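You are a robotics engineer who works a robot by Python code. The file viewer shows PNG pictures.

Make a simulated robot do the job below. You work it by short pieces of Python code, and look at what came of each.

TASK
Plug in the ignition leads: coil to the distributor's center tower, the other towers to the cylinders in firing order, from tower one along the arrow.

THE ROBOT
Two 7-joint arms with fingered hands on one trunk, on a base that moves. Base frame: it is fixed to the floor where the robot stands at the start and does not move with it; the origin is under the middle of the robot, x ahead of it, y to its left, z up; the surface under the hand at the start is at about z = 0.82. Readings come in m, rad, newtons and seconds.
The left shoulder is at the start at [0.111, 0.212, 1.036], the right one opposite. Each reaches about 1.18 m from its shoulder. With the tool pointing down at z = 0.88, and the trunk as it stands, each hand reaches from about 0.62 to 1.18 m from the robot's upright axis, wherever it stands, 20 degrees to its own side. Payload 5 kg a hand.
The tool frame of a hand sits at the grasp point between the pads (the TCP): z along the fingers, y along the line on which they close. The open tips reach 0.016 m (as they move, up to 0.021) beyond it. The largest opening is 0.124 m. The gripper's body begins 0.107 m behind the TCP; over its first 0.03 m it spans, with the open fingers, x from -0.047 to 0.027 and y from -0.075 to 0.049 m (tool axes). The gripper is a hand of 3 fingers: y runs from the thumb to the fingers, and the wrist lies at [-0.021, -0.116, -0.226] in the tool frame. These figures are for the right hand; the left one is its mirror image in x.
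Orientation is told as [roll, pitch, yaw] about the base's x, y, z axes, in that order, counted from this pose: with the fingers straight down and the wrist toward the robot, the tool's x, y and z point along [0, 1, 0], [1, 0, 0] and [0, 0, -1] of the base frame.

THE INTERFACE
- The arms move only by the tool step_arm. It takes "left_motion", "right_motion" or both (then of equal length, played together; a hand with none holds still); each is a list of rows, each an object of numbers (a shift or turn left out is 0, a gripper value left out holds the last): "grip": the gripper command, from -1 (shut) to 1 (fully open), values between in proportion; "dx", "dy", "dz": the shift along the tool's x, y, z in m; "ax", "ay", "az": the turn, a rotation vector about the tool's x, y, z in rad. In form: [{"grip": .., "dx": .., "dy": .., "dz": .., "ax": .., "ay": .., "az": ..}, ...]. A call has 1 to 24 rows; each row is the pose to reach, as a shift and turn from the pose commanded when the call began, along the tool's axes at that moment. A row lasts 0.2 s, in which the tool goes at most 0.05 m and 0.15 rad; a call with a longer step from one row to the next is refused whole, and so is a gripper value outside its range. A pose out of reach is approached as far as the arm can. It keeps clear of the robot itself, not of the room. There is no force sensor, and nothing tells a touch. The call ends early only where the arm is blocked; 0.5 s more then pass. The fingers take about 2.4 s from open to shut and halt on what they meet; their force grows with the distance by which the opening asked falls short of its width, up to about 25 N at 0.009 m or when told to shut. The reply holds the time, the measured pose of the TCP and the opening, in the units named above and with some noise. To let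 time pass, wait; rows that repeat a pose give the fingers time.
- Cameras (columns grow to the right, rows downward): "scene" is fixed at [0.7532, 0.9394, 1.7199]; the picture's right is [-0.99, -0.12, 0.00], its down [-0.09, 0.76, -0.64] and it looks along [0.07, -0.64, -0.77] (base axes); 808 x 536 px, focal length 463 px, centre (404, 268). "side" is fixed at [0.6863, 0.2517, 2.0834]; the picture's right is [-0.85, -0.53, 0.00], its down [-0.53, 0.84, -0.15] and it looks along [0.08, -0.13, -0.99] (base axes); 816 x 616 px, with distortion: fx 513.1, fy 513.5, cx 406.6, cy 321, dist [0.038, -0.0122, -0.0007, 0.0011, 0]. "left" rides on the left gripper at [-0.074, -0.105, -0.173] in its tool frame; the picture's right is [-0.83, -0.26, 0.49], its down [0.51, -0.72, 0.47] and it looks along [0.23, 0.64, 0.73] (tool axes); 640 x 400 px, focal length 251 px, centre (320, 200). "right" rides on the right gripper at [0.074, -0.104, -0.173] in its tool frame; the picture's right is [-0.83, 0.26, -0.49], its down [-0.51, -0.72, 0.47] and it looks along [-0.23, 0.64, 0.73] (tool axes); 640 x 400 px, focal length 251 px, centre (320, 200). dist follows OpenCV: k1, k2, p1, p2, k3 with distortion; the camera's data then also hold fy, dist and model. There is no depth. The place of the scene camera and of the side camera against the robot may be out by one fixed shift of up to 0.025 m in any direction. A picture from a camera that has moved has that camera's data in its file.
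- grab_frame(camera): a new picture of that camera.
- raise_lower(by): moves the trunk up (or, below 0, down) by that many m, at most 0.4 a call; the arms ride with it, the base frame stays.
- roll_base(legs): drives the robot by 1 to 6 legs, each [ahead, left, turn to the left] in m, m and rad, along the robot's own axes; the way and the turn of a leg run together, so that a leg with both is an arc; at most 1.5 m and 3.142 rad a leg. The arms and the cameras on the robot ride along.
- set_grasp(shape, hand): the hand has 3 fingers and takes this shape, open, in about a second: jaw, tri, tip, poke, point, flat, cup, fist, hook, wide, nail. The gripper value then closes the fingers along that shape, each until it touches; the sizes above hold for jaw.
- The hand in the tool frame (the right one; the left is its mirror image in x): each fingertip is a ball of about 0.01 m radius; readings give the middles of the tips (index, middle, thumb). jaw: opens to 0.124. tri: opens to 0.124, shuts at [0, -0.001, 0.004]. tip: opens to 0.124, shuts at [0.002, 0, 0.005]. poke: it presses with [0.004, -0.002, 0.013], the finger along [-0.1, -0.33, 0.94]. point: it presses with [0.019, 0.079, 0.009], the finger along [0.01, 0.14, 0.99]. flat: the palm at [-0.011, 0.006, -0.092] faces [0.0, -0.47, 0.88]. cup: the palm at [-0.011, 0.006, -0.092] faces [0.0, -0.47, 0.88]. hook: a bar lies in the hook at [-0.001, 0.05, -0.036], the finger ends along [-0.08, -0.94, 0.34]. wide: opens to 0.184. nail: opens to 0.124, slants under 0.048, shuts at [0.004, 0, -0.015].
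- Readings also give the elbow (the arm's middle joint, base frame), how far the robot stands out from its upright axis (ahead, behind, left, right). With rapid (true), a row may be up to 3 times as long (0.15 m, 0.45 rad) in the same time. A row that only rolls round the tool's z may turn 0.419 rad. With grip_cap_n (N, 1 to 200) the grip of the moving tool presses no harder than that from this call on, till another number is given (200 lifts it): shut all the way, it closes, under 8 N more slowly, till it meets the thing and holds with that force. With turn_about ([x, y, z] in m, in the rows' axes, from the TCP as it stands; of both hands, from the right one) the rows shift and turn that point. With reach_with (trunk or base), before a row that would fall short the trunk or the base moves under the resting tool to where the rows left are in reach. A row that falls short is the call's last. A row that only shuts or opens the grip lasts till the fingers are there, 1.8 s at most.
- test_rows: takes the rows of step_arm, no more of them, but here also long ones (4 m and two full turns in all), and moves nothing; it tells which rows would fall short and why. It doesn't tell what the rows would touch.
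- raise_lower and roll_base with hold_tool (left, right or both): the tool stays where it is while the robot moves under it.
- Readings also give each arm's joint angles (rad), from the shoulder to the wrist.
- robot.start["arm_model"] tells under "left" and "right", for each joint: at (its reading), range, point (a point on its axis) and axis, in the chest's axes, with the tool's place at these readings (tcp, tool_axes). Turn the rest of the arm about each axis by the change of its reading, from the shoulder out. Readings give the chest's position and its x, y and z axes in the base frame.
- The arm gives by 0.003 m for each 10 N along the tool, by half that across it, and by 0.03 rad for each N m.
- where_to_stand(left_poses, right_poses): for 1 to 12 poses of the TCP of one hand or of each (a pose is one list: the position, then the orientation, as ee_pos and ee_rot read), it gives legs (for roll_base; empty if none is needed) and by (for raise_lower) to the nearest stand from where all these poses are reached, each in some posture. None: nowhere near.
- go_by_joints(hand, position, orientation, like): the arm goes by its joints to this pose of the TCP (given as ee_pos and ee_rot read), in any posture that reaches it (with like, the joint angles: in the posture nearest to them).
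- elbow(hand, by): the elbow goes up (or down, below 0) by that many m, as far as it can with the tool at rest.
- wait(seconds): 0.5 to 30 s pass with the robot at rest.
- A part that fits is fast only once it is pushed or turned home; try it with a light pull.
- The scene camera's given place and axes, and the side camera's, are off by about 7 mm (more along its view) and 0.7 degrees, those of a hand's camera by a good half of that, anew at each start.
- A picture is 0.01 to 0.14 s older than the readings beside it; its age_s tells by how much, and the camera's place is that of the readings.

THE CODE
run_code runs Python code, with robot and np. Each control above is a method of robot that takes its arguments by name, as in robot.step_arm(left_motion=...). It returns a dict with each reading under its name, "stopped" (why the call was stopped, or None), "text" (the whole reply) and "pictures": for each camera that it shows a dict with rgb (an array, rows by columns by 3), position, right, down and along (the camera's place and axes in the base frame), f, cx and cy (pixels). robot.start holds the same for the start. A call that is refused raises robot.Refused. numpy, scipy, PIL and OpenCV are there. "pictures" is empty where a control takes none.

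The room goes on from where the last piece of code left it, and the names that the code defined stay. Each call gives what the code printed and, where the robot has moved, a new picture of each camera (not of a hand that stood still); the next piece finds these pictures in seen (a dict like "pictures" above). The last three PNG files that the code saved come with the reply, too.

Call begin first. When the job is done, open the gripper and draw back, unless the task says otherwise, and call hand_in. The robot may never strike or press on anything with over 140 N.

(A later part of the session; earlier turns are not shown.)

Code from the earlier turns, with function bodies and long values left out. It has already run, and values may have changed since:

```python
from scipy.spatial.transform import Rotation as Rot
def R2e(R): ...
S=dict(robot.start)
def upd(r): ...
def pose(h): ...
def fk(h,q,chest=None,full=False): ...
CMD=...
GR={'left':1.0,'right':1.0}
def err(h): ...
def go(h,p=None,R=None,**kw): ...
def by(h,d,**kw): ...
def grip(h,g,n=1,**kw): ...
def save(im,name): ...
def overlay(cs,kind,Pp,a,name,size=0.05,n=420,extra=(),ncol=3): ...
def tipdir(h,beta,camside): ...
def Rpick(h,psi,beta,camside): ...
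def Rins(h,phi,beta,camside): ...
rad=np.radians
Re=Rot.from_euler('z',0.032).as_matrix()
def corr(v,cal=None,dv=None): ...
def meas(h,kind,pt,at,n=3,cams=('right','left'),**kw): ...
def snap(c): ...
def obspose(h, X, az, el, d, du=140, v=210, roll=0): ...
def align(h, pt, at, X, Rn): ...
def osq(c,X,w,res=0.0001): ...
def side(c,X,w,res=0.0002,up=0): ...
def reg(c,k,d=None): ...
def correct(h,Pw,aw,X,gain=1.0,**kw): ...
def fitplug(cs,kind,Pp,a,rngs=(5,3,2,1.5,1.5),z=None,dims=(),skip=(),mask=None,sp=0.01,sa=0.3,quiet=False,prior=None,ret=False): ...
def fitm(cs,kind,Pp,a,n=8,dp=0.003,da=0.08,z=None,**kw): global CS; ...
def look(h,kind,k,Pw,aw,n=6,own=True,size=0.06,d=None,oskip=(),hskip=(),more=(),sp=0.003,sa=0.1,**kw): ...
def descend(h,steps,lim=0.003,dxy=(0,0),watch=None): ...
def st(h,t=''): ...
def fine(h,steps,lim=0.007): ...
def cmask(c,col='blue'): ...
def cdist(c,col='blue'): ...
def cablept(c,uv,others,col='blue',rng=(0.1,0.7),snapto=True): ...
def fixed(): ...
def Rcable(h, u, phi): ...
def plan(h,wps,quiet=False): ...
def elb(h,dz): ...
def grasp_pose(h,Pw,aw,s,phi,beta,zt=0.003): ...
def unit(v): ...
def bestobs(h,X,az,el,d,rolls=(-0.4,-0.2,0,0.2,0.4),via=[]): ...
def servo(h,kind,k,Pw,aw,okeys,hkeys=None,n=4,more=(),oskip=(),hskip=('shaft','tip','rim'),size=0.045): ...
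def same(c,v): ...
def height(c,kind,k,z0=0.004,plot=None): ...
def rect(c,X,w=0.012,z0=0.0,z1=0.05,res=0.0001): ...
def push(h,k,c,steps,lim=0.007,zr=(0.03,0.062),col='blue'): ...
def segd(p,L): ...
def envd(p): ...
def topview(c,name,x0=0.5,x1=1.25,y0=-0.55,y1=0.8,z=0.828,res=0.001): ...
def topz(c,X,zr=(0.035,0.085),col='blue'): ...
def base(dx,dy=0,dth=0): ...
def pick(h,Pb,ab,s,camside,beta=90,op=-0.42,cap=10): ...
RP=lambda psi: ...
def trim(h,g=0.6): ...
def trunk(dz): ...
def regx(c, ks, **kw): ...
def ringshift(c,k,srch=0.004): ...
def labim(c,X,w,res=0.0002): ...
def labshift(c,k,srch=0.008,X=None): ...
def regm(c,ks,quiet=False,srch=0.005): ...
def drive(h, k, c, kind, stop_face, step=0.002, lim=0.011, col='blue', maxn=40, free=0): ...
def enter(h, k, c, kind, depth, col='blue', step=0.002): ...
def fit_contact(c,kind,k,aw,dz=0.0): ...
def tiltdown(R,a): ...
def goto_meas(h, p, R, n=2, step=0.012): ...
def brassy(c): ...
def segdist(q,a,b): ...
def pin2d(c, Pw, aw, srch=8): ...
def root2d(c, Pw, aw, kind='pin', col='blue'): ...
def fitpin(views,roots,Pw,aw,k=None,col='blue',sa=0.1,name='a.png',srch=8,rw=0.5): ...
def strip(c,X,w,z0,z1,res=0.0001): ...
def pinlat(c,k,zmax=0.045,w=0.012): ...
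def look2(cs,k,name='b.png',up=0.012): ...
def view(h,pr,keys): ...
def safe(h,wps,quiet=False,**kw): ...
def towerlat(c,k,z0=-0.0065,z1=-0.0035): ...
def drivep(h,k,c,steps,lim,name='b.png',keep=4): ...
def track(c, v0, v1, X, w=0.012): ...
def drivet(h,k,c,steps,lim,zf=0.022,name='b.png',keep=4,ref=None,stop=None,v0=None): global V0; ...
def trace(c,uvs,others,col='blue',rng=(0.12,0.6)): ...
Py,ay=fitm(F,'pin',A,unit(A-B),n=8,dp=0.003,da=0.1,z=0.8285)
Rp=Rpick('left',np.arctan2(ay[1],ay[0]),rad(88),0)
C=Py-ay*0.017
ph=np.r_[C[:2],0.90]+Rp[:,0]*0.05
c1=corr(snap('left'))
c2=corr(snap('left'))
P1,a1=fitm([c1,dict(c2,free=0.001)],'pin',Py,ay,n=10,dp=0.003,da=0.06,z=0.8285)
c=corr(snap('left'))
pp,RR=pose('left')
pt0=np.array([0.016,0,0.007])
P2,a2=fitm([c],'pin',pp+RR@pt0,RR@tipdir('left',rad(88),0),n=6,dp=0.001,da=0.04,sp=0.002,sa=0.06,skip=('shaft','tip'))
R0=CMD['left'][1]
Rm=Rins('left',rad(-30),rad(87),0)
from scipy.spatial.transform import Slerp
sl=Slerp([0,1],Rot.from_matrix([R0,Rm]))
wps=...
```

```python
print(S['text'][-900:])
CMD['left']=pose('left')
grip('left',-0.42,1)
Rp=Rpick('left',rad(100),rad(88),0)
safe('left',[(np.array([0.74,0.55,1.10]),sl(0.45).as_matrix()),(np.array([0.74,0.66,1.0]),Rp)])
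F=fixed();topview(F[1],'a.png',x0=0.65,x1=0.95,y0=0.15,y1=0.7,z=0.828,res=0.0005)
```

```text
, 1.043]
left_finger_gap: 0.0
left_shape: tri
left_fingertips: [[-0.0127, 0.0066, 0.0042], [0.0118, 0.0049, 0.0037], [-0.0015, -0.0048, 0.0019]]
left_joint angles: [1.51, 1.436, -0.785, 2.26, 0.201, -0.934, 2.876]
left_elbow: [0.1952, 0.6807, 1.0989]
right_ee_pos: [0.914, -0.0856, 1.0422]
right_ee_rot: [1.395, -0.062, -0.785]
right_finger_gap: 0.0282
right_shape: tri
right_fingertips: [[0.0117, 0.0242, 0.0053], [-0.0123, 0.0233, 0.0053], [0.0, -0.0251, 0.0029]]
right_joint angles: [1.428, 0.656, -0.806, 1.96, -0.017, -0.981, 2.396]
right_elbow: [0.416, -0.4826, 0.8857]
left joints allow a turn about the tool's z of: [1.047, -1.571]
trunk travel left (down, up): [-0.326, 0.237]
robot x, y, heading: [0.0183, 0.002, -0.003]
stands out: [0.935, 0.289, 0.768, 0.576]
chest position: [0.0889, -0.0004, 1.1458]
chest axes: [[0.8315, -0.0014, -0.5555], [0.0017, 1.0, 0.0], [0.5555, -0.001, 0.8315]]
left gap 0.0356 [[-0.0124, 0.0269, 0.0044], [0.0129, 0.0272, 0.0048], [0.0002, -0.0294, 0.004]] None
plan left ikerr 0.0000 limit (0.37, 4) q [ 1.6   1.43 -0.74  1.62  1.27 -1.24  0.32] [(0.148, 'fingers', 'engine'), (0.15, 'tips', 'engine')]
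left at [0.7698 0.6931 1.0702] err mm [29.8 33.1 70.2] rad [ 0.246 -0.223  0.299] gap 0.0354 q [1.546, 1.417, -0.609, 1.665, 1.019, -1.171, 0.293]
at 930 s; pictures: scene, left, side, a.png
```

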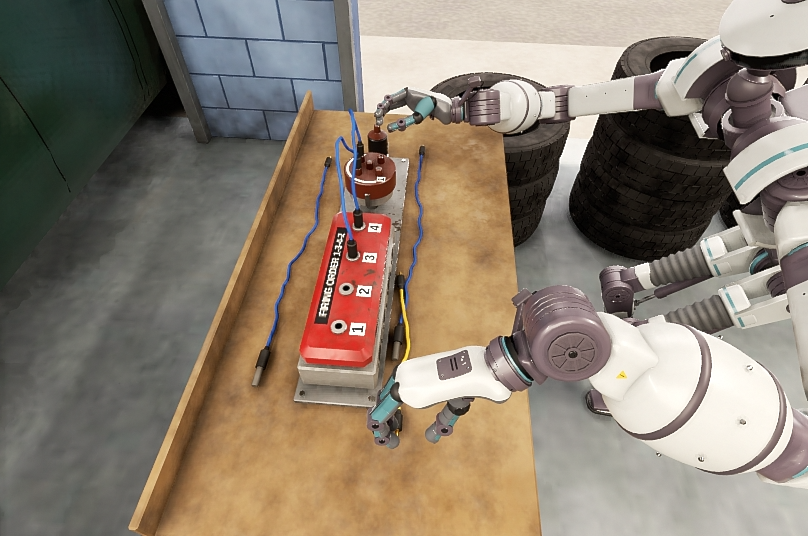

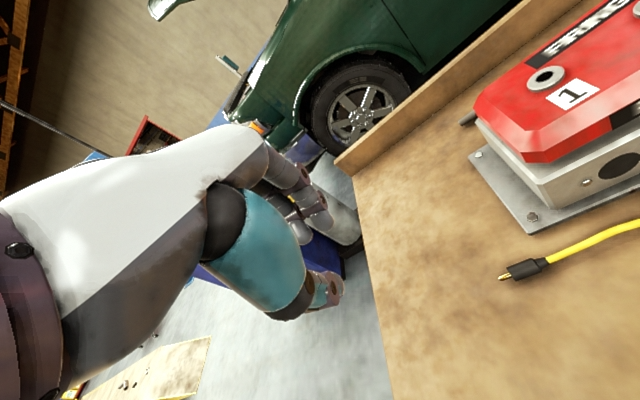

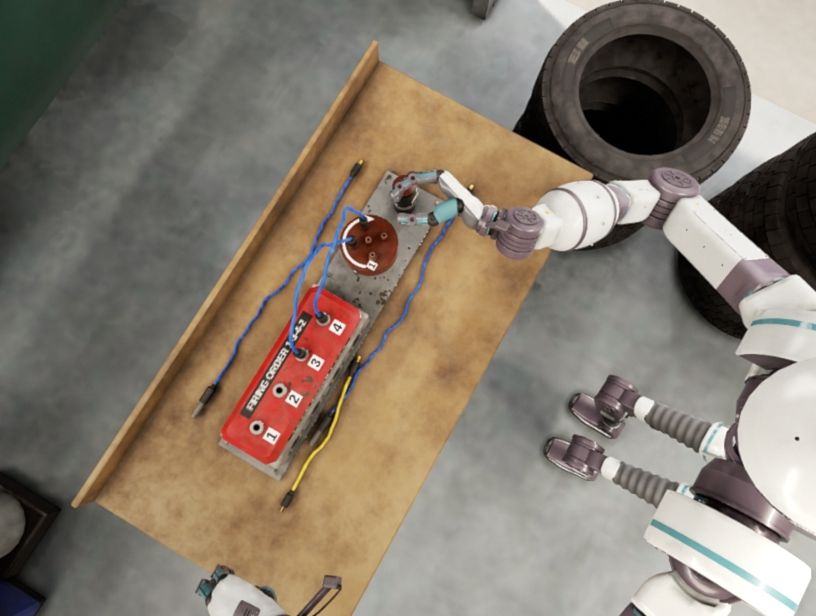

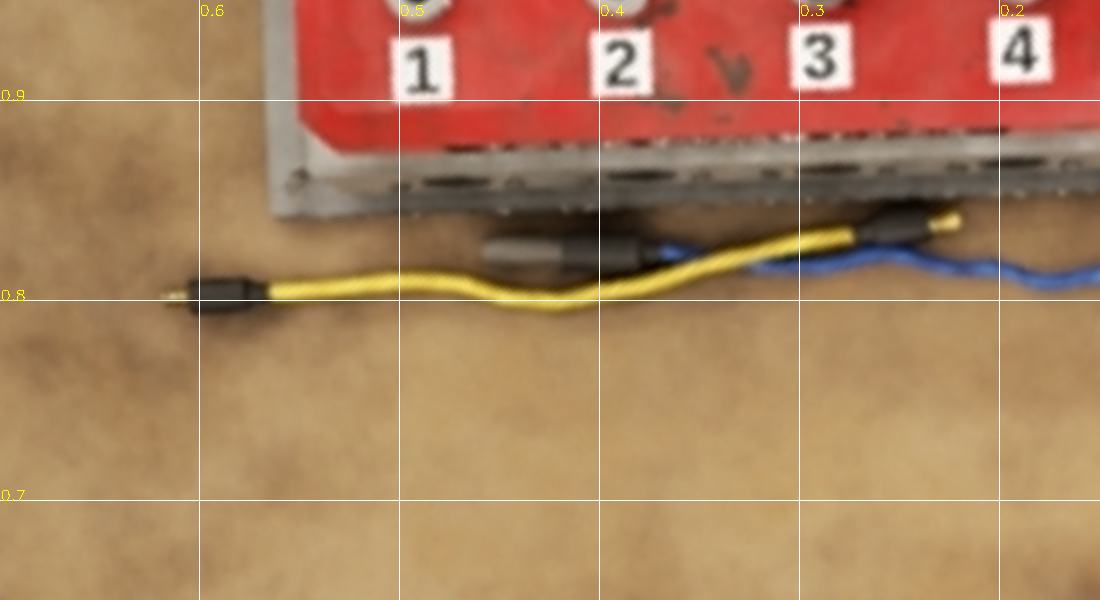

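```python
print(S['left_ee_pos'],S['left_ee_rot'])
pf,Rf=fk('left',np.array(S['left_joint angles']))[:2];print(pf,R2e(Rf))
pf,Rf=fk('left',np.array([1.51, 1.436, -0.785, 2.26, 0.201, -0.934, 2.876]))[:2];print(pf,R2e(Rf),R2e(Rm))
```

```text
[0.7698, 0.6931, 1.0702] [0.244, -0.225, 0.145]
[0.77   0.6931 1.0701] [ 0.2674 -0.1524 -0.1563]
[0.7786 0.3827 1.186 ] [-1.5527 -0.3053  1.0388] [-1.5525 -0.3036  1.0417]
at 930 s; pictures: none, as the robot has not moved
```

```python
R0=np.array([[0,1,0],[1,0,0],[0,0,-1.]])
Rw=Rot.from_rotvec([-0.245,0.185,0.007]).as_matrix()@Rm;pw=np.array([0.7787,0.3835,1.1803])
pc,Rc=CMD['left'];CMD['left']=(np.array([0.78,0.38,1.18])+Rm@Rw.T@(pc-pw),Rm@Rw.T@Rc)
print(err('left'),err('right'))
import types,dis
def gl(code):
    s={i.argval for i in dis.get_instructions(code) if i.opname=='LOAD_GLOBAL'}
    for c_ in code.co_consts:
        if isinstance(c_,types.CodeType):s|=gl(c_)
    return s
used=set()
for n,f_ in list(globals().items()):
    if isinstance(f_,types.FunctionType) and f_.__globals__ is globals():used|=gl(f_.__code__)
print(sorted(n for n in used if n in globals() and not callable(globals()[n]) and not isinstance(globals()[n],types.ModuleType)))
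print(Re)
```

```text
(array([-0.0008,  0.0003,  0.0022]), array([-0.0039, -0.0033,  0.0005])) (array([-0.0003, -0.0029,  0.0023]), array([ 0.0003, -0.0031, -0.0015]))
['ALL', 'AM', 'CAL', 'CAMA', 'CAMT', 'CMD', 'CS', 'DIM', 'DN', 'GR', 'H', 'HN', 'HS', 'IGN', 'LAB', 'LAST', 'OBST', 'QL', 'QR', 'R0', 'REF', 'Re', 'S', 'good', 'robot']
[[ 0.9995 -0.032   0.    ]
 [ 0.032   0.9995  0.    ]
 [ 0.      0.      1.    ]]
at 930 s; pictures: none, as the robot has not moved
```

```python
Rp=Rpick('left',rad(92),rad(90),0)
safe('left',[(np.array([0.795,0.64,0.92]),Rp)])
upd(robot.set_grasp(shape='nail',hand='left'));GR['left']=1
print(S['left_finger_gap'],S['left_fingertips'],err('left'))
for g in(-0.3,-0.5,-0.6):grip('left',g,2)
robot.wait(seconds=0.5);c1=corr(snap('left'))
P1,a1=fitm([c1],'pin',np.array([0.802,0.605,0.8285]),[0,1,0],n=10,dp=0.003,da=0.06,z=0.8285)
overlay(CS,'pin',P1,a1,'a.png',0.05,n=450)
```

```text
plan left ikerr 0.0000 limit (0.86, 6) q [ 1.46  1.29 -0.66  1.49  1.28 -1.14  0.14] [(0.084, 'tips', 'table'), (0.086, 'fingers', 'engine')]
left at [0.7963 0.6405 0.9213] err mm [1.3 0.5 1.3] rad [0.004 0.001 0.002] gap 0.0354 q [1.527, 1.306, -0.74, 1.492, 1.3, -1.129, 0.154]
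0.1116 [[-0.0008, 0.07, 0.0041], [0.0126, -0.003, -0.0523], [-0.0002, -0.071, 0.0037]] (array([0.0011, 0.0005, 0.0016]), array([0.004 , 0.0011, 0.0021]))
left gap 0.0435 [[-0.0036, 0.0317, -0.0133], [0.0119, -0.0046, -0.0573], [-0.0028, -0.0322, -0.0177]] None
left gap 0.0303 [[-0.0037, 0.0263, -0.0139], [0.0134, -0.0051, -0.0575], [-0.003, -0.0257, -0.0161]] None
left gap 0.0245 [[-0.0056, 0.0207, -0.0151], [0.0134, -0.0051, -0.0575], [-0.0029, -0.0217, -0.0167]] None
score 39.8 pin P [0.8027 0.6037 0.8285] a [-0.0605  0.9982  0.0025] sd mm [0.2 0.3 0.4] [0.013 0.01  0.019] off []
at 939 s; pictures: scene, left, side, a.png
```

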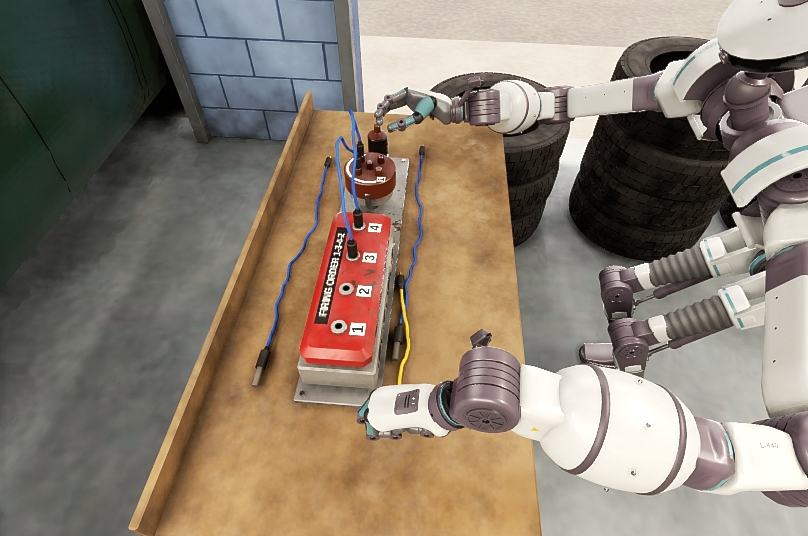

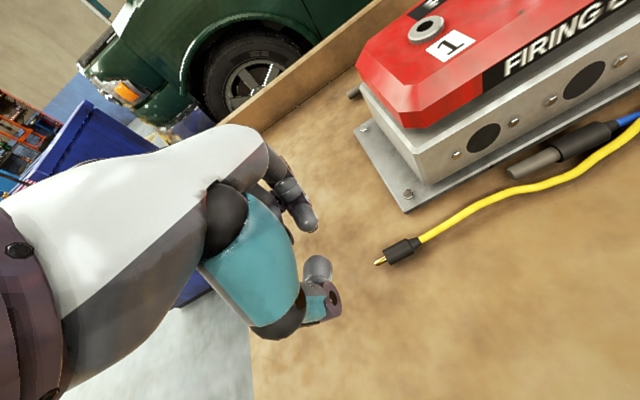

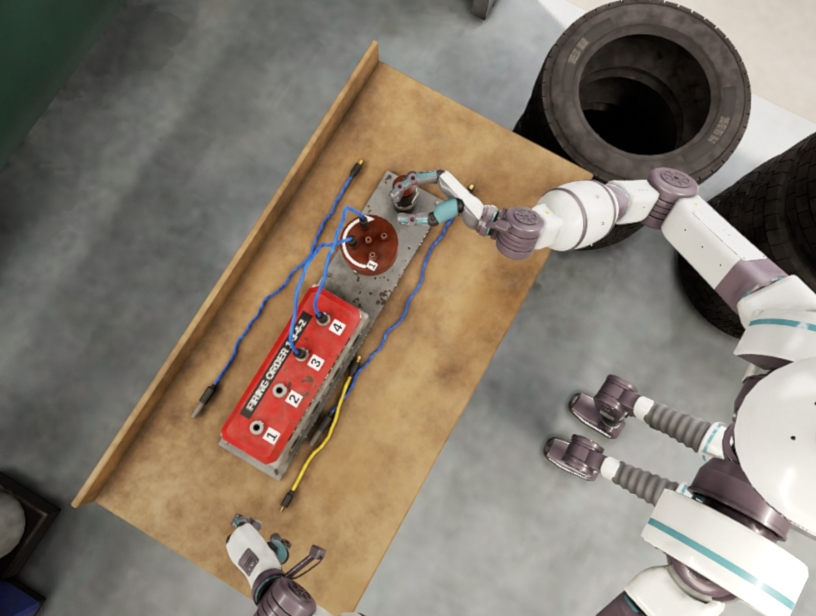

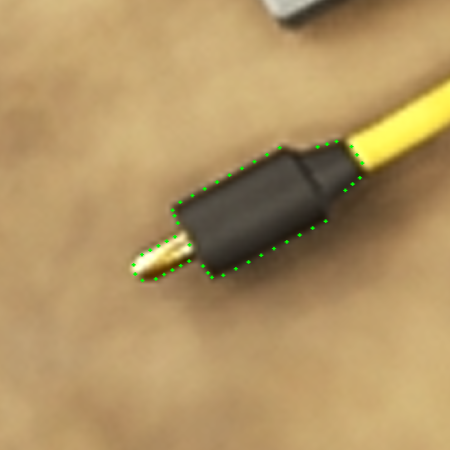

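```python
def nailpick(h,Pb,ab,s,camside=0,op=-0.5,cap=5,Rp=None,lift=0.032):
    Rp=Rpick(h,np.arctan2(ab[1],ab[0]),rad(90),camside) if Rp is None else Rp
    grip(h,op,2);t=np.array(S[h+'_fingertips']);mid=(t[0]+t[2])/2;mid[2]=0
    C=Pb-unit([ab[0],ab[1],0])*s-Rp@mid
    if not safe(h,[(np.r_[C[:2],0.856],Rp)],margin=0.004,step=0.02):return False
    C=C-np.r_[err(h)[0][:2]*0.5,0]
    go(h,np.r_[C[:2],0.832],Rp,step=0.008,quiet=True)
    for z in(0.827,0.824,0.822):
        go(h,np.r_[C[:2],z],Rp,quiet=True,settle=3);e=err(h)[0];print('  z',pose(h)[0],np.round(e*1000,1))
    if pose(h)[0][2]>0.830:print('stands too high');return False
    grip(h,-1,3,grip_cap_n=cap)
    by(h,[0,0,lift],step=0.008,quiet=True);print('lifted, gap',S[h+'_finger_gap'],S[h+'_fingertips'])
    return S[h+'_finger_gap']>0.004
ok=nailpick('left',P1,a1,0.016)
```

```text
left gap 0.0316 [[-0.004, 0.0257, -0.0143], [0.0128, -0.0042, -0.0567], [-0.0025, -0.027, -0.0176]] None
plan left ikerr 0.0000 limit (0.95, 4) q [ 1.45  1.27 -0.78  1.57  1.19 -1.05  0.31] [(0.02, 'tips', 'table'), (0.035, 'knuckle', 'engine')]
left at [0.8027 0.5915 0.8582] err mm [-1.5  0.5  2.2] rad [ 0.002 -0.001 -0.005] gap 0.0316 q [1.442, 1.276, -0.768, 1.571, 1.194, -1.052, 0.302]
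  z [0.8037 0.5918 0.828 ] [-1.2  1.1  1. ]
  z [0.8037 0.5904 0.8237] [-1.2 -0.3 -0.3]
  z [0.8035 0.5924 0.8229] [-1.4  1.7  0.9]
left gap 0.0102 [[-0.0063, 0.0131, -0.0144], [0.0132, -0.0042, -0.0669], [-0.0031, -0.0191, -0.0158]] None
lifted, gap 0.0097 [[-0.0063, 0.0131, -0.0144], [0.0127, -0.0035, -0.0688], [-0.0027, -0.0187, -0.0164]]
at 949 s; pictures: scene, left, side
```

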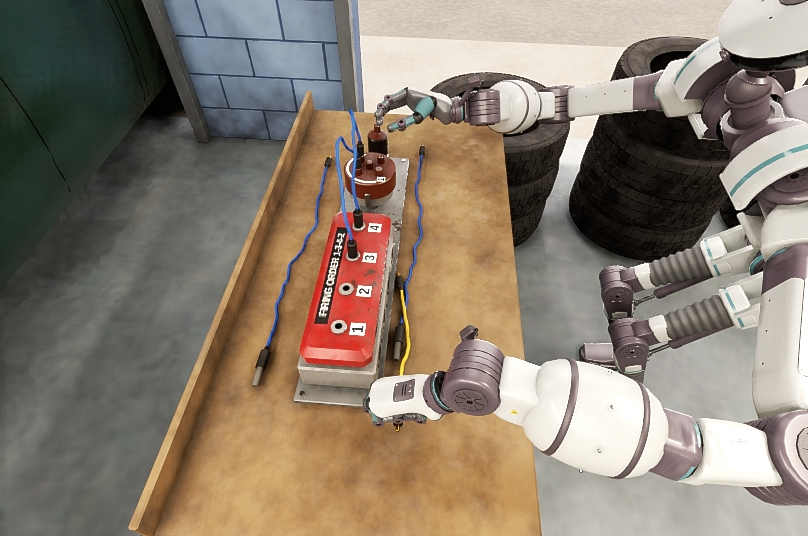

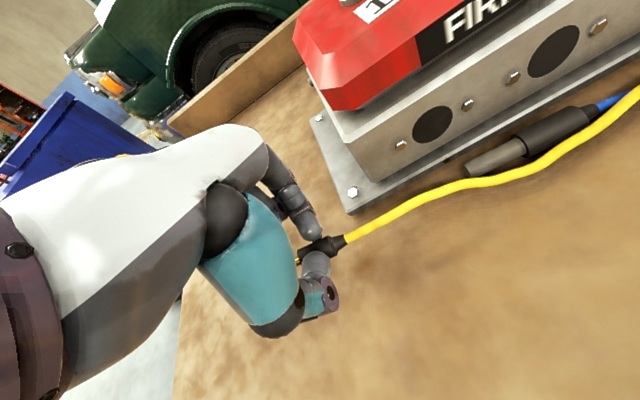

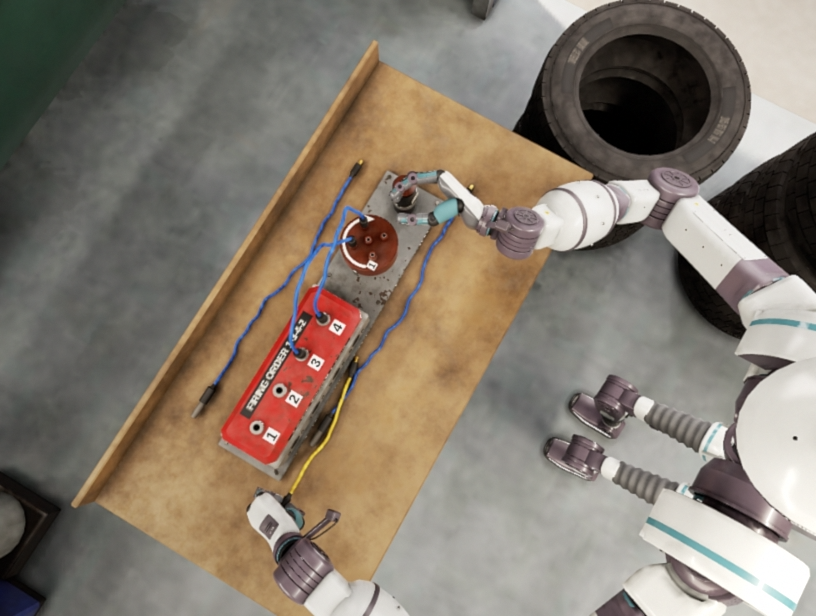

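```python
c=corr(snap('left'));pp,RR=pose('left');F=fixed()
best=[]
for z in(-0.016,-0.010,-0.005):
    P2,a2=fitm([c,dict(F[0],free=0.003)],'pin',pp+RR@np.array([0.012,-0.003,z]),RR[:,0],n=4,dp=0.001,da=0.05,sp=0.004,sa=0.2)
    print('tool',RR.T@(P2-pp),RR.T@a2)
overlay(CS,'pin',P2,a2,'a.png',0.04,n=600,extra=[pp+RR@np.array(t) for t in S['left_fingertips']])
```

```text
score 21.0 pin P [0.8001 0.6036 0.869 ] a [-0.0981  0.9945  0.0377] sd mm [1.5 1.5 2.2] [0.048 0.011 0.129] off [[0.8, -0.5, 0.2]]
tool [ 0.0109 -0.0031 -0.0152] [ 0.9984 -0.0434 -0.0357]
score 42.6 pin P [0.7989 0.6076 0.8588] a [-0.0887  0.9816  0.169 ] sd mm [0.9 0.7 1.4] [0.031 0.016 0.056] off [[-0.3, 1.8, -0.6]]
tool [ 0.015  -0.0041 -0.0049] [ 0.9853 -0.0348 -0.167 ]
score 44.2 pin P [0.7993 0.6079 0.858 ] a [-0.083   0.9838  0.1588] sd mm [0.8 0.7 1.4] [0.031 0.015 0.056] off [[0.1, 2.4, -0.8]]
tool [ 0.0152 -0.0036 -0.0042] [ 0.9872 -0.0289 -0.1568]
at 949 s; pictures: a.png
```

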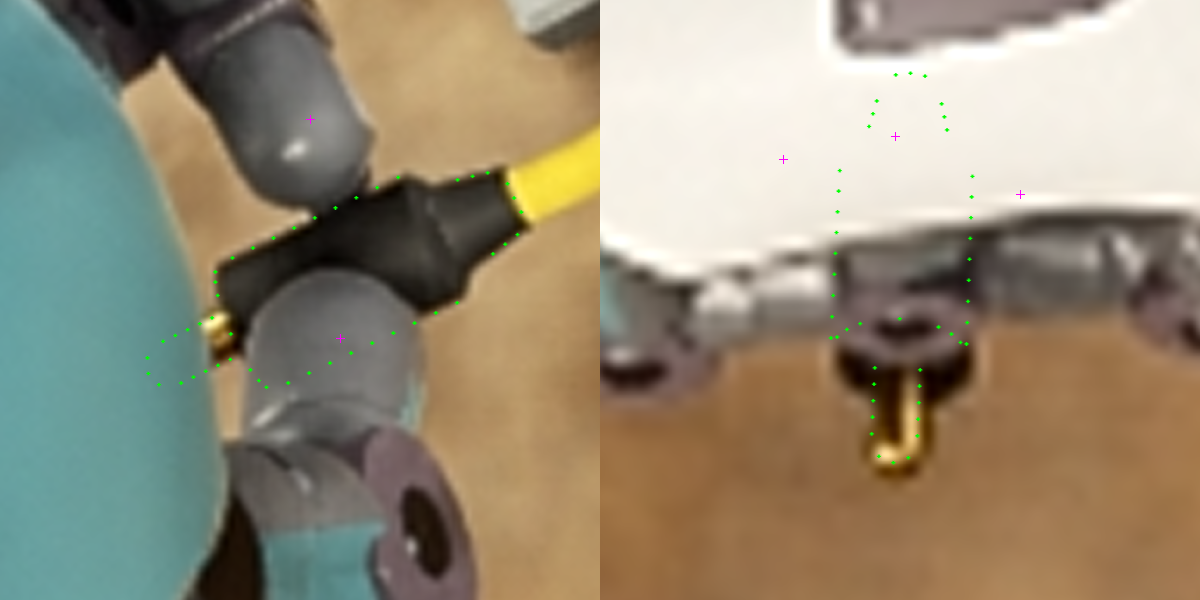

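```python
p,R=CMD['left'];go('left',np.r_[p[:2],0.8225],R,step=0.008)
grip('left',-0.5,2)
for z in(0.8195,0.817,0.815,0.813,0.811):
    go('left',np.r_[p[:2],z],R,quiet=True,settle=3);e=err('left')[0];print('  z',pose('left')[0],np.round(e*1000,1))
    if e[2]>0.003:break
c=corr(snap('left'));pp,RR=pose('left')
P1,a1=fitm([c],'pin',P1,a1,n=6,dp=0.002,da=0.05,z=0.8285);print('tool',RR.T@(P1-pp),RR.T@a1)
overlay(CS,'pin',P1,a1,'a.png',0.04,n=600,extra=[pp+RR@np.array(t) for t in S['left_fingertips']])
```

```text
left at [0.8058 0.593  0.8239] err mm [0.9 2.3 1.4] rad [ 0.002 -0.001 -0.005] gap 0.0097 q [1.396, 1.262, -0.778, 1.55, 1.175, -0.995, 0.302]
left gap 0.0309 [[-0.004, 0.0267, -0.0139], [0.0127, -0.0049, -0.0569], [-0.0033, -0.0273, -0.017]] None
  z [0.8043 0.5931 0.8196] [-0.6  2.4  0.1]
  z [0.8036 0.5939 0.8168] [-1.3  3.2 -0.2]
  z [0.8033 0.5928 0.8158] [-1.6  2.1  0.8]
  z [0.8034 0.5928 0.8154] [-1.5  2.1  2.4]
  z [0.8037 0.592  0.8156] [-1.2  1.3  4.6]
score 7.5 pin P [0.8002 0.6035 0.8285] a [-0.3115  0.9503 -0.0022] sd mm [0.6 0.5 0.4] [0.04  0.015 0.02 ] off []
tool [ 0.0117 -0.0028 -0.0129] [ 0.9659 -0.2587 -0.0001]
at 957 s; pictures: scene, left, side, a.png
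```

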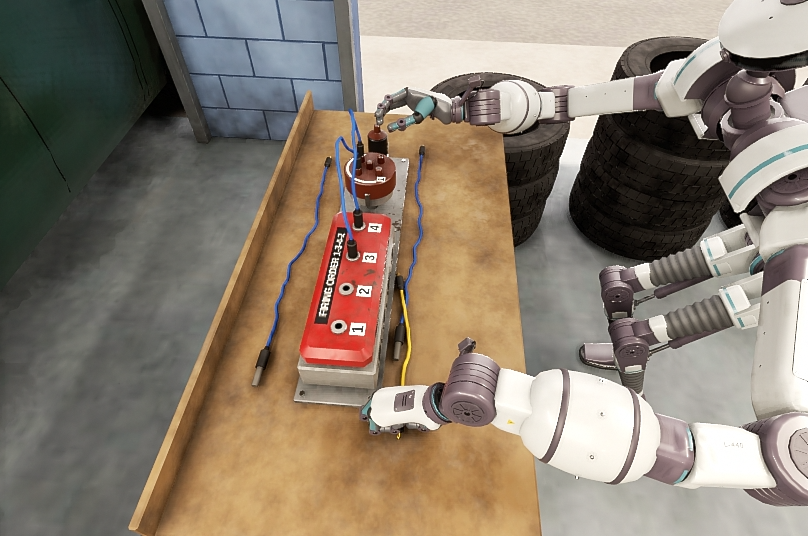

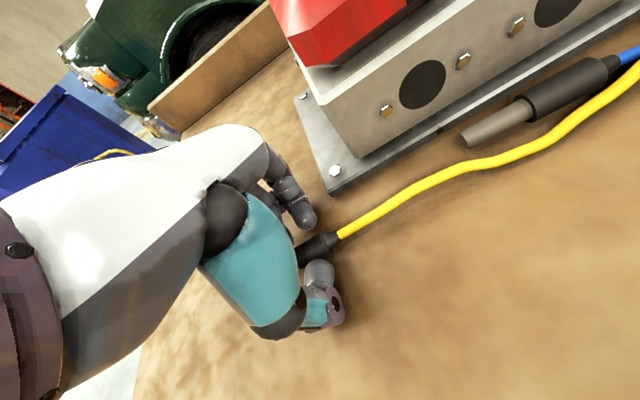

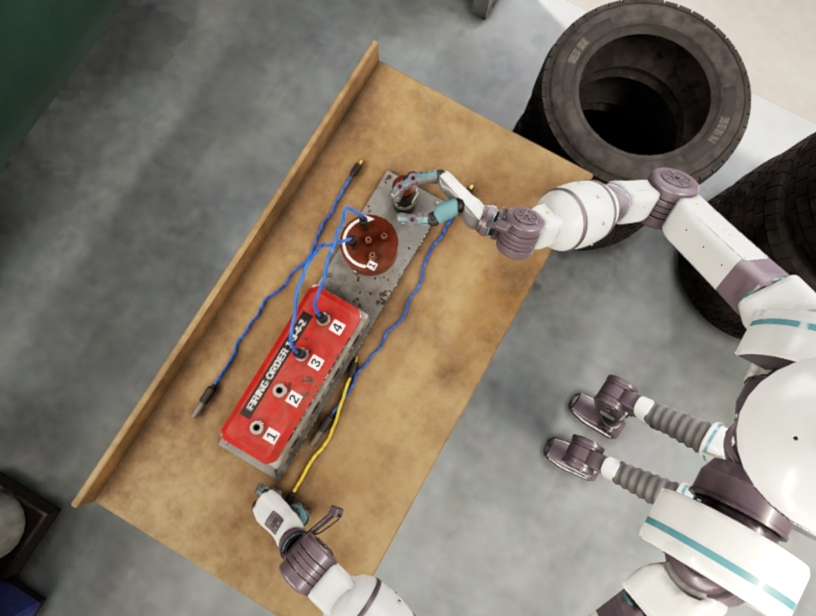

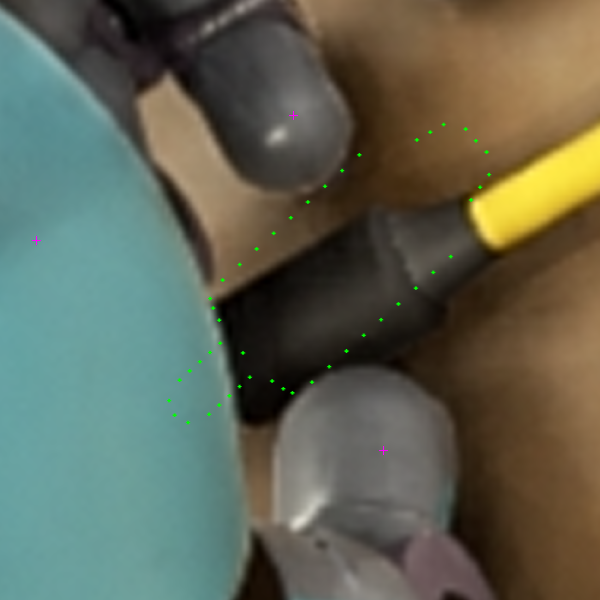

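```python
P1,a1=fitm([c],'pin',pp+RR@np.array([0.016,-0.007,-0.013]),RR[:,0],n=8,dp=0.002,da=0.05,z=0.8285,skip=('tip','shaft'));print('tool',RR.T@(P1-pp),RR.T@a1)
overlay(CS,'pin',P1,a1,'b.png',0.04,n=500)
q=RR.T@(P1-a1*0.016-pp)-np.array([-0.004,-0.001,0]);q[2]=0;print(q)
if np.linalg.norm(q)<0.009:
    p,R=CMD['left'];go('left',np.r_[p[:2],0.821],R,quiet=True);pn=p+R@q
    go('left',np.r_[pn[:2],0.821],R,quiet=True);go('left',np.r_[pn[:2],0.8135],R,step=0.004)
    grip('left',-1,3,grip_cap_n=5)
    by('left',[0,0,0.032],step=0.008);print(S['left_finger_gap'],S['left_fingertips'])
    c=corr(snap('left'));pp,RR=pose('left');F=fixed()
    P2,a2=fitm([c,dict(F[0],free=0.003)],'pin',pp+RR@np.array([0.012,-0.003,-0.014]),RR[:,0],n=8,dp=0.002,da=0.05,sp=0.005,sa=0.2)
    print('tool',RR.T@(P2-pp),RR.T@a2)
    overlay(CS,'pin',P2,a2,'a.png',0.04,n=500,extra=[pp+RR@np.array(t) for t in S['left_fingertips']])
```

```text
score 15.5 pin P [0.7979 0.6077 0.8284] a [-0.0653  0.9978 -0.0058] sd mm [0.5 0.5 0.4] [0.023 0.01  0.019] off []
tool [ 0.016  -0.0048 -0.0128] [ 0.9999 -0.0104  0.0047]
[ 0.004  -0.0037  0.    ]
left at [0.7995 0.5953 0.8165] err mm [-1.5  0.8  3. ] rad [ 0.002 -0.002 -0.004] gap 0.0312 q [1.374, 1.269, -0.775, 1.555, 1.175, -0.977, 0.305]
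left gap 0.0123 [[-0.0064, 0.0134, -0.0146], [0.0122, -0.0047, -0.0655], [-0.0031, -0.0194, -0.0175]] None
left at [0.8021 0.594  0.8468] err mm [ 1.1 -0.5  1.3] rad [ 0.002 -0.002 -0.004] gap 0.0123 q [1.435, 1.281, -0.787, 1.566, 1.197, -1.025, 0.3]
0.0123 [[-0.0064, 0.0134, -0.0146], [0.0114, -0.0039, -0.068], [-0.0031, -0.0194, -0.0175]]
score 36.2 pin P [0.7967 0.6066 0.8584] a [-0.0167  0.9998 -0.0051] sd mm [1.  1.1 1.5] [0.032 0.01  0.051] off [[0.9, 1.0, -0.4]]
tool [ 0.0129 -0.0047 -0.0116] [0.9992 0.0393 0.0072]
at 965 s; pictures: scene, left, side, b.png, a.png
```

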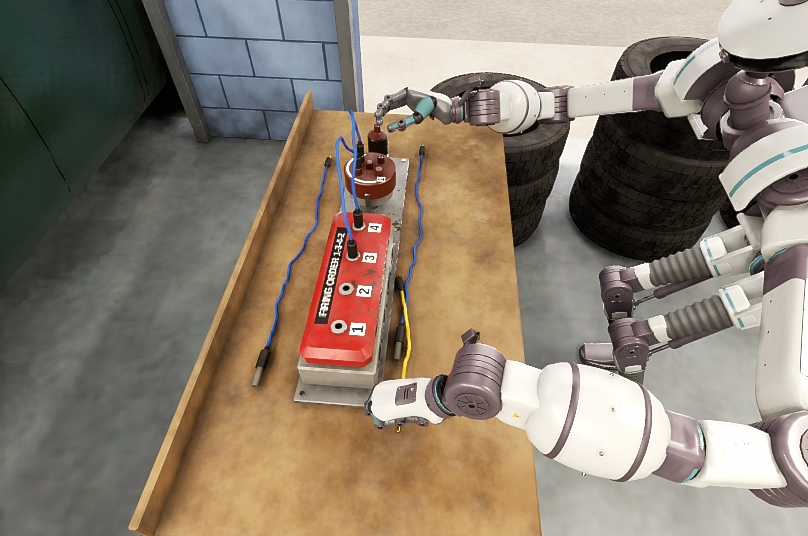

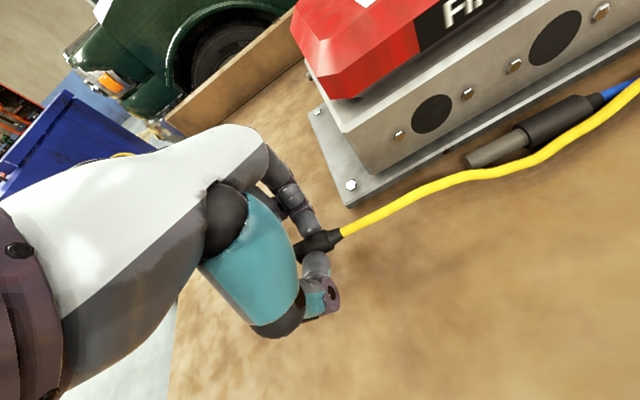

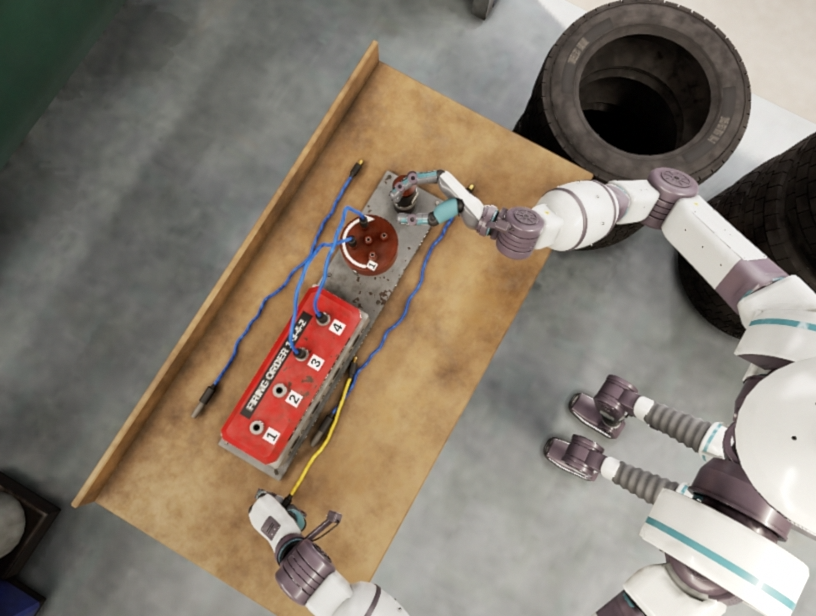

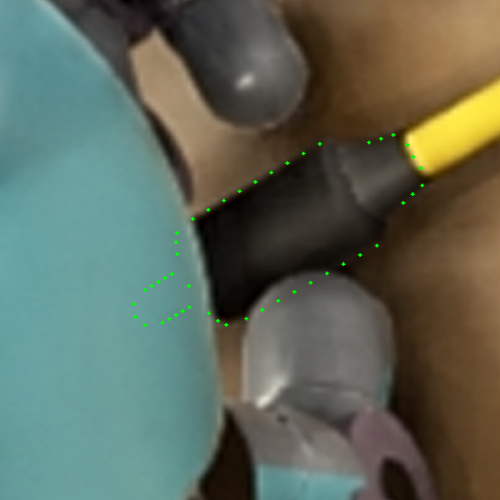

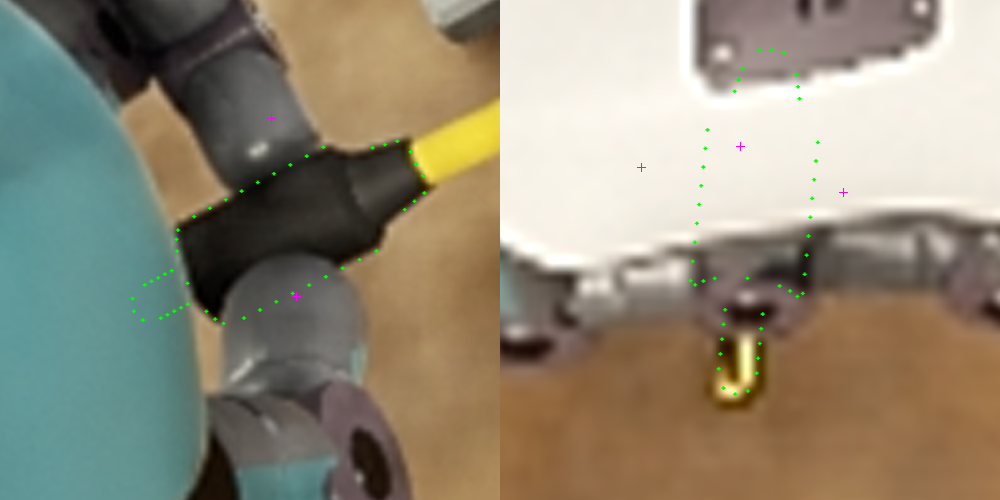

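```python
grip('left',-1,2,grip_cap_n=8)
Rl0=CMD['left'][1];ctr=np.array([0.825,0.245,0.83]);rad0=np.linalg.norm(CMD['left'][0]-ctr)
def arcpose(th):
    p=np.array([0.80-0.02*th/90,ctr[1]+0.345*np.cos(rad(th)),ctr[2]+0.345*np.sin(rad(th))])
    R=Rot.from_euler('z',-rad(60)*(th/90)**1.5).as_matrix()@Rot.from_euler('x',rad(min(th,60))).as_matrix()@Rl0
    return p,R
wps=[arcpose(t) for t in(12,24,36,48,60,72,84)]
plan('left',wps+[(np.array([0.77,0.2,1.30]),wps[-1][1])])
for w in wps[:4]:
    if not safe('left',[w],step=0.015,astep=0.05,margin=0.004) or S['left_finger_gap']<0.0095:break
```

```text
left gap 0.0117 [[-0.0064, 0.0134, -0.0146], [0.0126, -0.0029, -0.0704], [-0.0031, -0.019, -0.0174]] None
plan left ikerr 0.0000 limit (0.32, 4) q [ 2.17  0.78 -0.86  2.08  0.84 -1.62 -0.26] [(0.012, 'fingers', 'engine'), (0.019, 'knuckle', 'engine')]
plan left ikerr 0.0000 limit (0.83, 4) q [ 1.52  1.28 -0.8   1.69  1.02 -1.18  0.31] [(0.019, 'knuckle', 'engine'), (0.022, 'fingers', 'engine')]
left at [0.7953 0.5827 0.9035] err mm [-2.   0.2  1.8] rad [ 0.002 -0.001  0.004] gap 0.0109 q [1.515, 1.276, -0.787, 1.688, 1.011, -1.185, 0.316]
plan left ikerr 0.0000 limit (0.68, 6) q [ 1.62  1.25 -0.8   1.79  0.89 -1.33  0.23] [(0.012, 'fingers', 'engine'), (0.027, 'knuckle', 'engine')]
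left at [0.7929 0.559  0.9702] err mm [-1.8 -1.2 -0.1] rad [-0.006  0.003 -0.004] gap 0.0107 q [1.618, 1.253, -0.805, 1.792, 0.892, -1.323, 0.227]
plan left ikerr 0.0000 limit (0.59, 6) q [ 1.71  1.22 -0.82  1.91  0.77 -1.42  0.12] [(0.048, 'fingers', 'engine'), (0.056, 'tips', 'engine')]
left at [0.7905 0.5224 1.0339] err mm [-1.5 -1.7  1.1] rad [ 0.005 -0.002 -0.003] gap 0.0107 q [1.695, 1.216, -0.81, 1.911, 0.766, -1.422, 0.117]
plan left ikerr 0.0000 limit (0.49, 4) q [ 1.76  1.18 -0.84  2.02  0.66 -1.47  0.  ] [(0.1, 'tips', 'engine'), (0.104, 'fingers', 'engine')]
left at [0.7891 0.475  1.0867] err mm [-0.2 -0.9  0.3] rad [-0.003 -0.002 -0.001] gap 0.0107 q [1.798, 1.187, -0.862, 2.025, 0.675, -1.464, 0.009]
at 973 s; pictures: scene, left, side
```

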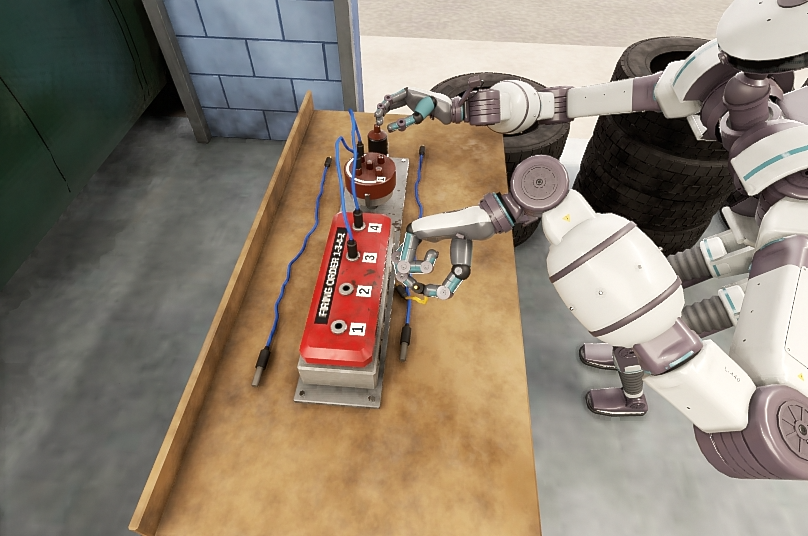

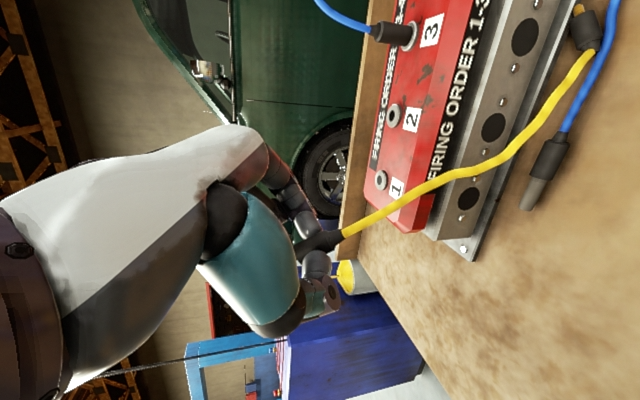

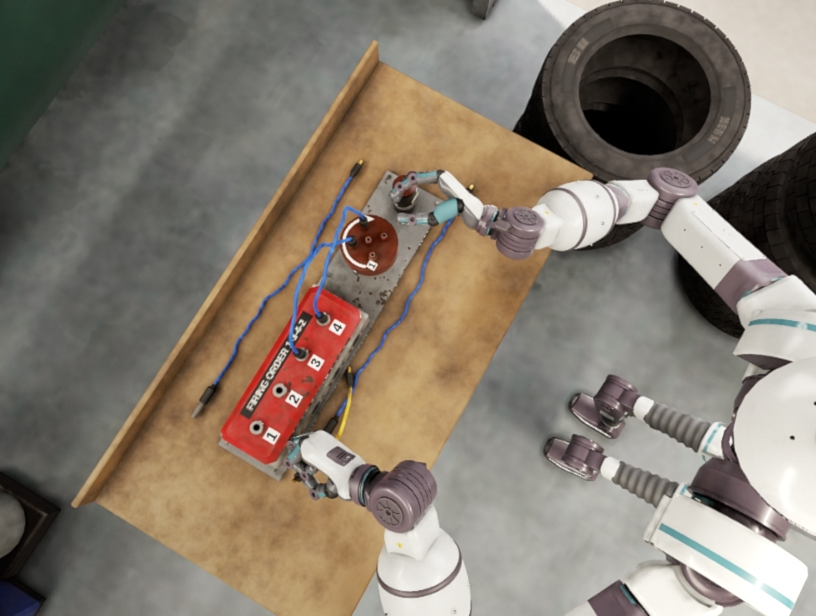

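```python
Rh=wps[-1][1]
for w in [wps[4],wps[5],(np.array([0.78,0.29,1.21]),Rh),(np.array([0.78,0.24,1.27]),Rh),(np.array([0.78,0.13,1.31]),Rh)]:
    if not safe('left',[w],step=0.012,astep=0.05,margin=0.004) or S['left_finger_gap']<0.0095:break
robot.wait(seconds=1.5)
```

```text
plan left ikerr 0.0000 limit (0.38, 4) q [ 1.84  1.15 -0.9   2.14  0.56 -1.45 -0.1 ] [(0.146, 'tips', 'engine'), (0.151, 'fingers', 'engine')]
left at [0.7854 0.4169 1.1315] err mm [-1.3 -0.6  2.7] rad [-0.     0.002 -0.004] gap 0.0107 q [1.833, 1.148, -0.876, 2.138, 0.572, -1.452, -0.11]
plan left ikerr 0.0000 limit (0.34, 4) q [ 1.88  1.09 -0.86  2.17  0.67 -1.42 -0.18] [(0.156, 'fingers', 'cableC'), (0.171, 'knuckle', 'cableC')]
left at [0.7815 0.3538 1.1605] err mm [-2.5  2.2  2.4] rad [ 0.003 -0.001 -0.003] gap 0.0101 q [1.857, 1.1, -0.845, 2.176, 0.667, -1.414, -0.192]
plan left ikerr 0.0000 limit (0.35, 4) q [ 1.94  1.02 -0.81  2.16  0.82 -1.39 -0.31] [(0.167, 'fingers', 'cableC'), (0.183, 'tips', 'cableC')]
left at [0.7785 0.2918 1.211 ] err mm [-1.5  1.8  1. ] rad [-0.    -0.004 -0.002] gap 0.01 q [1.974, 1.033, -0.833, 2.157, 0.836, -1.377, -0.304]
plan left ikerr 0.0000 limit (0.42, 4) q [ 2.11  0.88 -0.85  2.1   0.85 -1.52 -0.29] [(0.198, 'fingers', 'cableC'), (0.202, 'tips', 'cableC')]
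left at [0.7794 0.2421 1.2712] err mm [-0.6  2.1  1.2] rad [ 0.    -0.003 -0.003] gap 0.0102 q [2.103, 0.881, -0.838, 2.098, 0.848, -1.525, -0.3]
plan left ikerr 0.0000 limit (0.33, 6) q [ 2.23  0.64 -0.92  2.02  0.78 -1.67 -0.21] [(0.218, 'fingers', 'cableD'), (0.226, 'tips', 'cableC')]
left at [0.7782 0.131  1.3114] err mm [-1.8  1.   1.4] rad [ 0.    -0.003 -0.003] gap 0.0103 q [2.208, 0.639, -0.906, 2.023, 0.77, -1.676, -0.218]
at 989 s; pictures: scene, left, side
```

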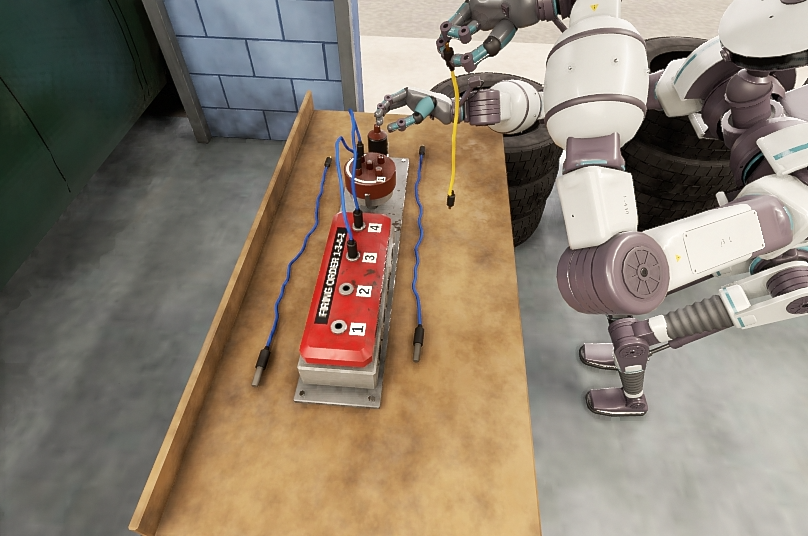

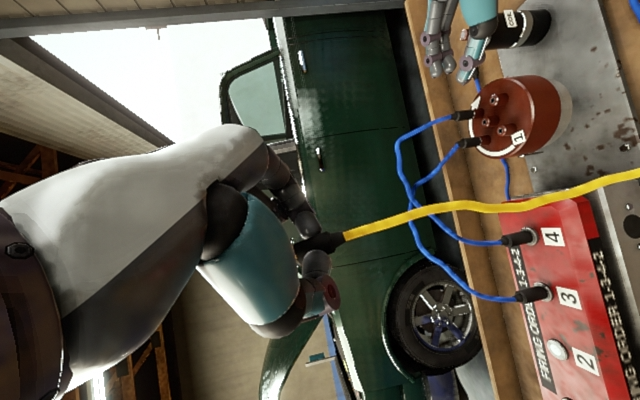

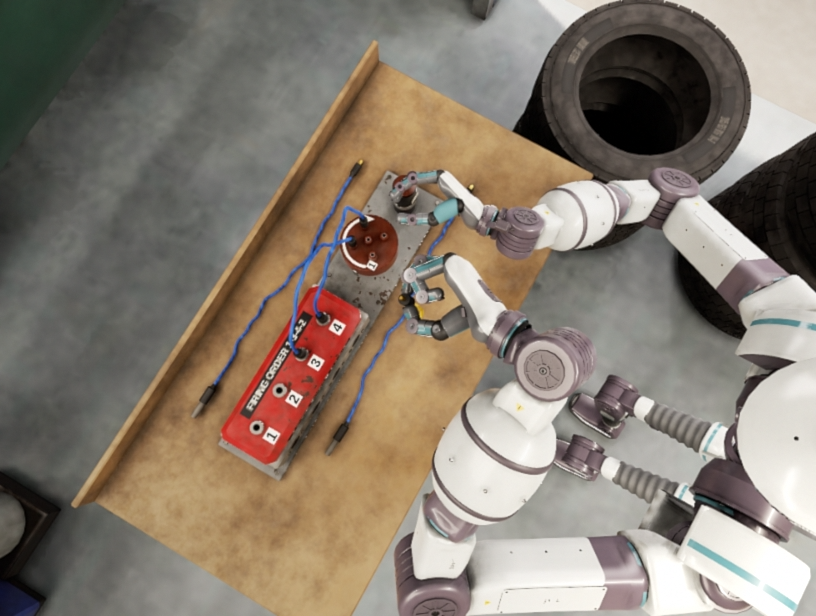

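```python
grip('right',-0.4,1)
Rr=Rins('right',rad(48),rad(80),0)
safe('right',[(np.array([0.84,-0.14,1.05]),Rr),(np.array([0.755,-0.075,1.01]),Rr)],step=0.025)
safe('left',[(np.array([0.85,0.02,1.325]),Rh)],step=0.01)
robot.wait(seconds=2.0)
cr=corr(snap('right'));F=fixed()
save(cr['rgb'],'a.png')
```

```text
right gap 0.0363 [[0.0124, 0.0285, 0.0052], [-0.0121, 0.028, 0.006], [-0.0006, -0.0304, 0.0026]] None
plan right ikerr 0.0000 limit (0.18, 4) q [ 1.22  0.79 -0.79  2.34 -0.07 -1.13  2.5 ] [(0.049, 'fingers', 'coil'), (0.06, 'knuckle', 'coil')]
right at [ 0.7552 -0.0777  1.0099] err mm [ 0.2 -2.7 -0.1] rad [ 0.001 -0.002 -0.001] gap 0.037 q [1.22, 0.794, -0.78, 2.334, -0.065, -1.122, 2.494]
plan left ikerr 0.0000 limit (0.35, 6) q [ 2.28  0.4  -1.01  1.76  0.66 -1.62 -0.21] [(0.202, 'tips', 'cableD'), (0.218, 'fingers', 'cableD')]
left at [0.8493 0.022  1.3258] err mm [-0.7  2.   0.8] rad [ 0.002 -0.003 -0.001] gap 0.0096 q [2.272, 0.396, -1.005, 1.758, 0.66, -1.627, -0.215]
at 1006 s; pictures: scene, right, left, side, a.png
```

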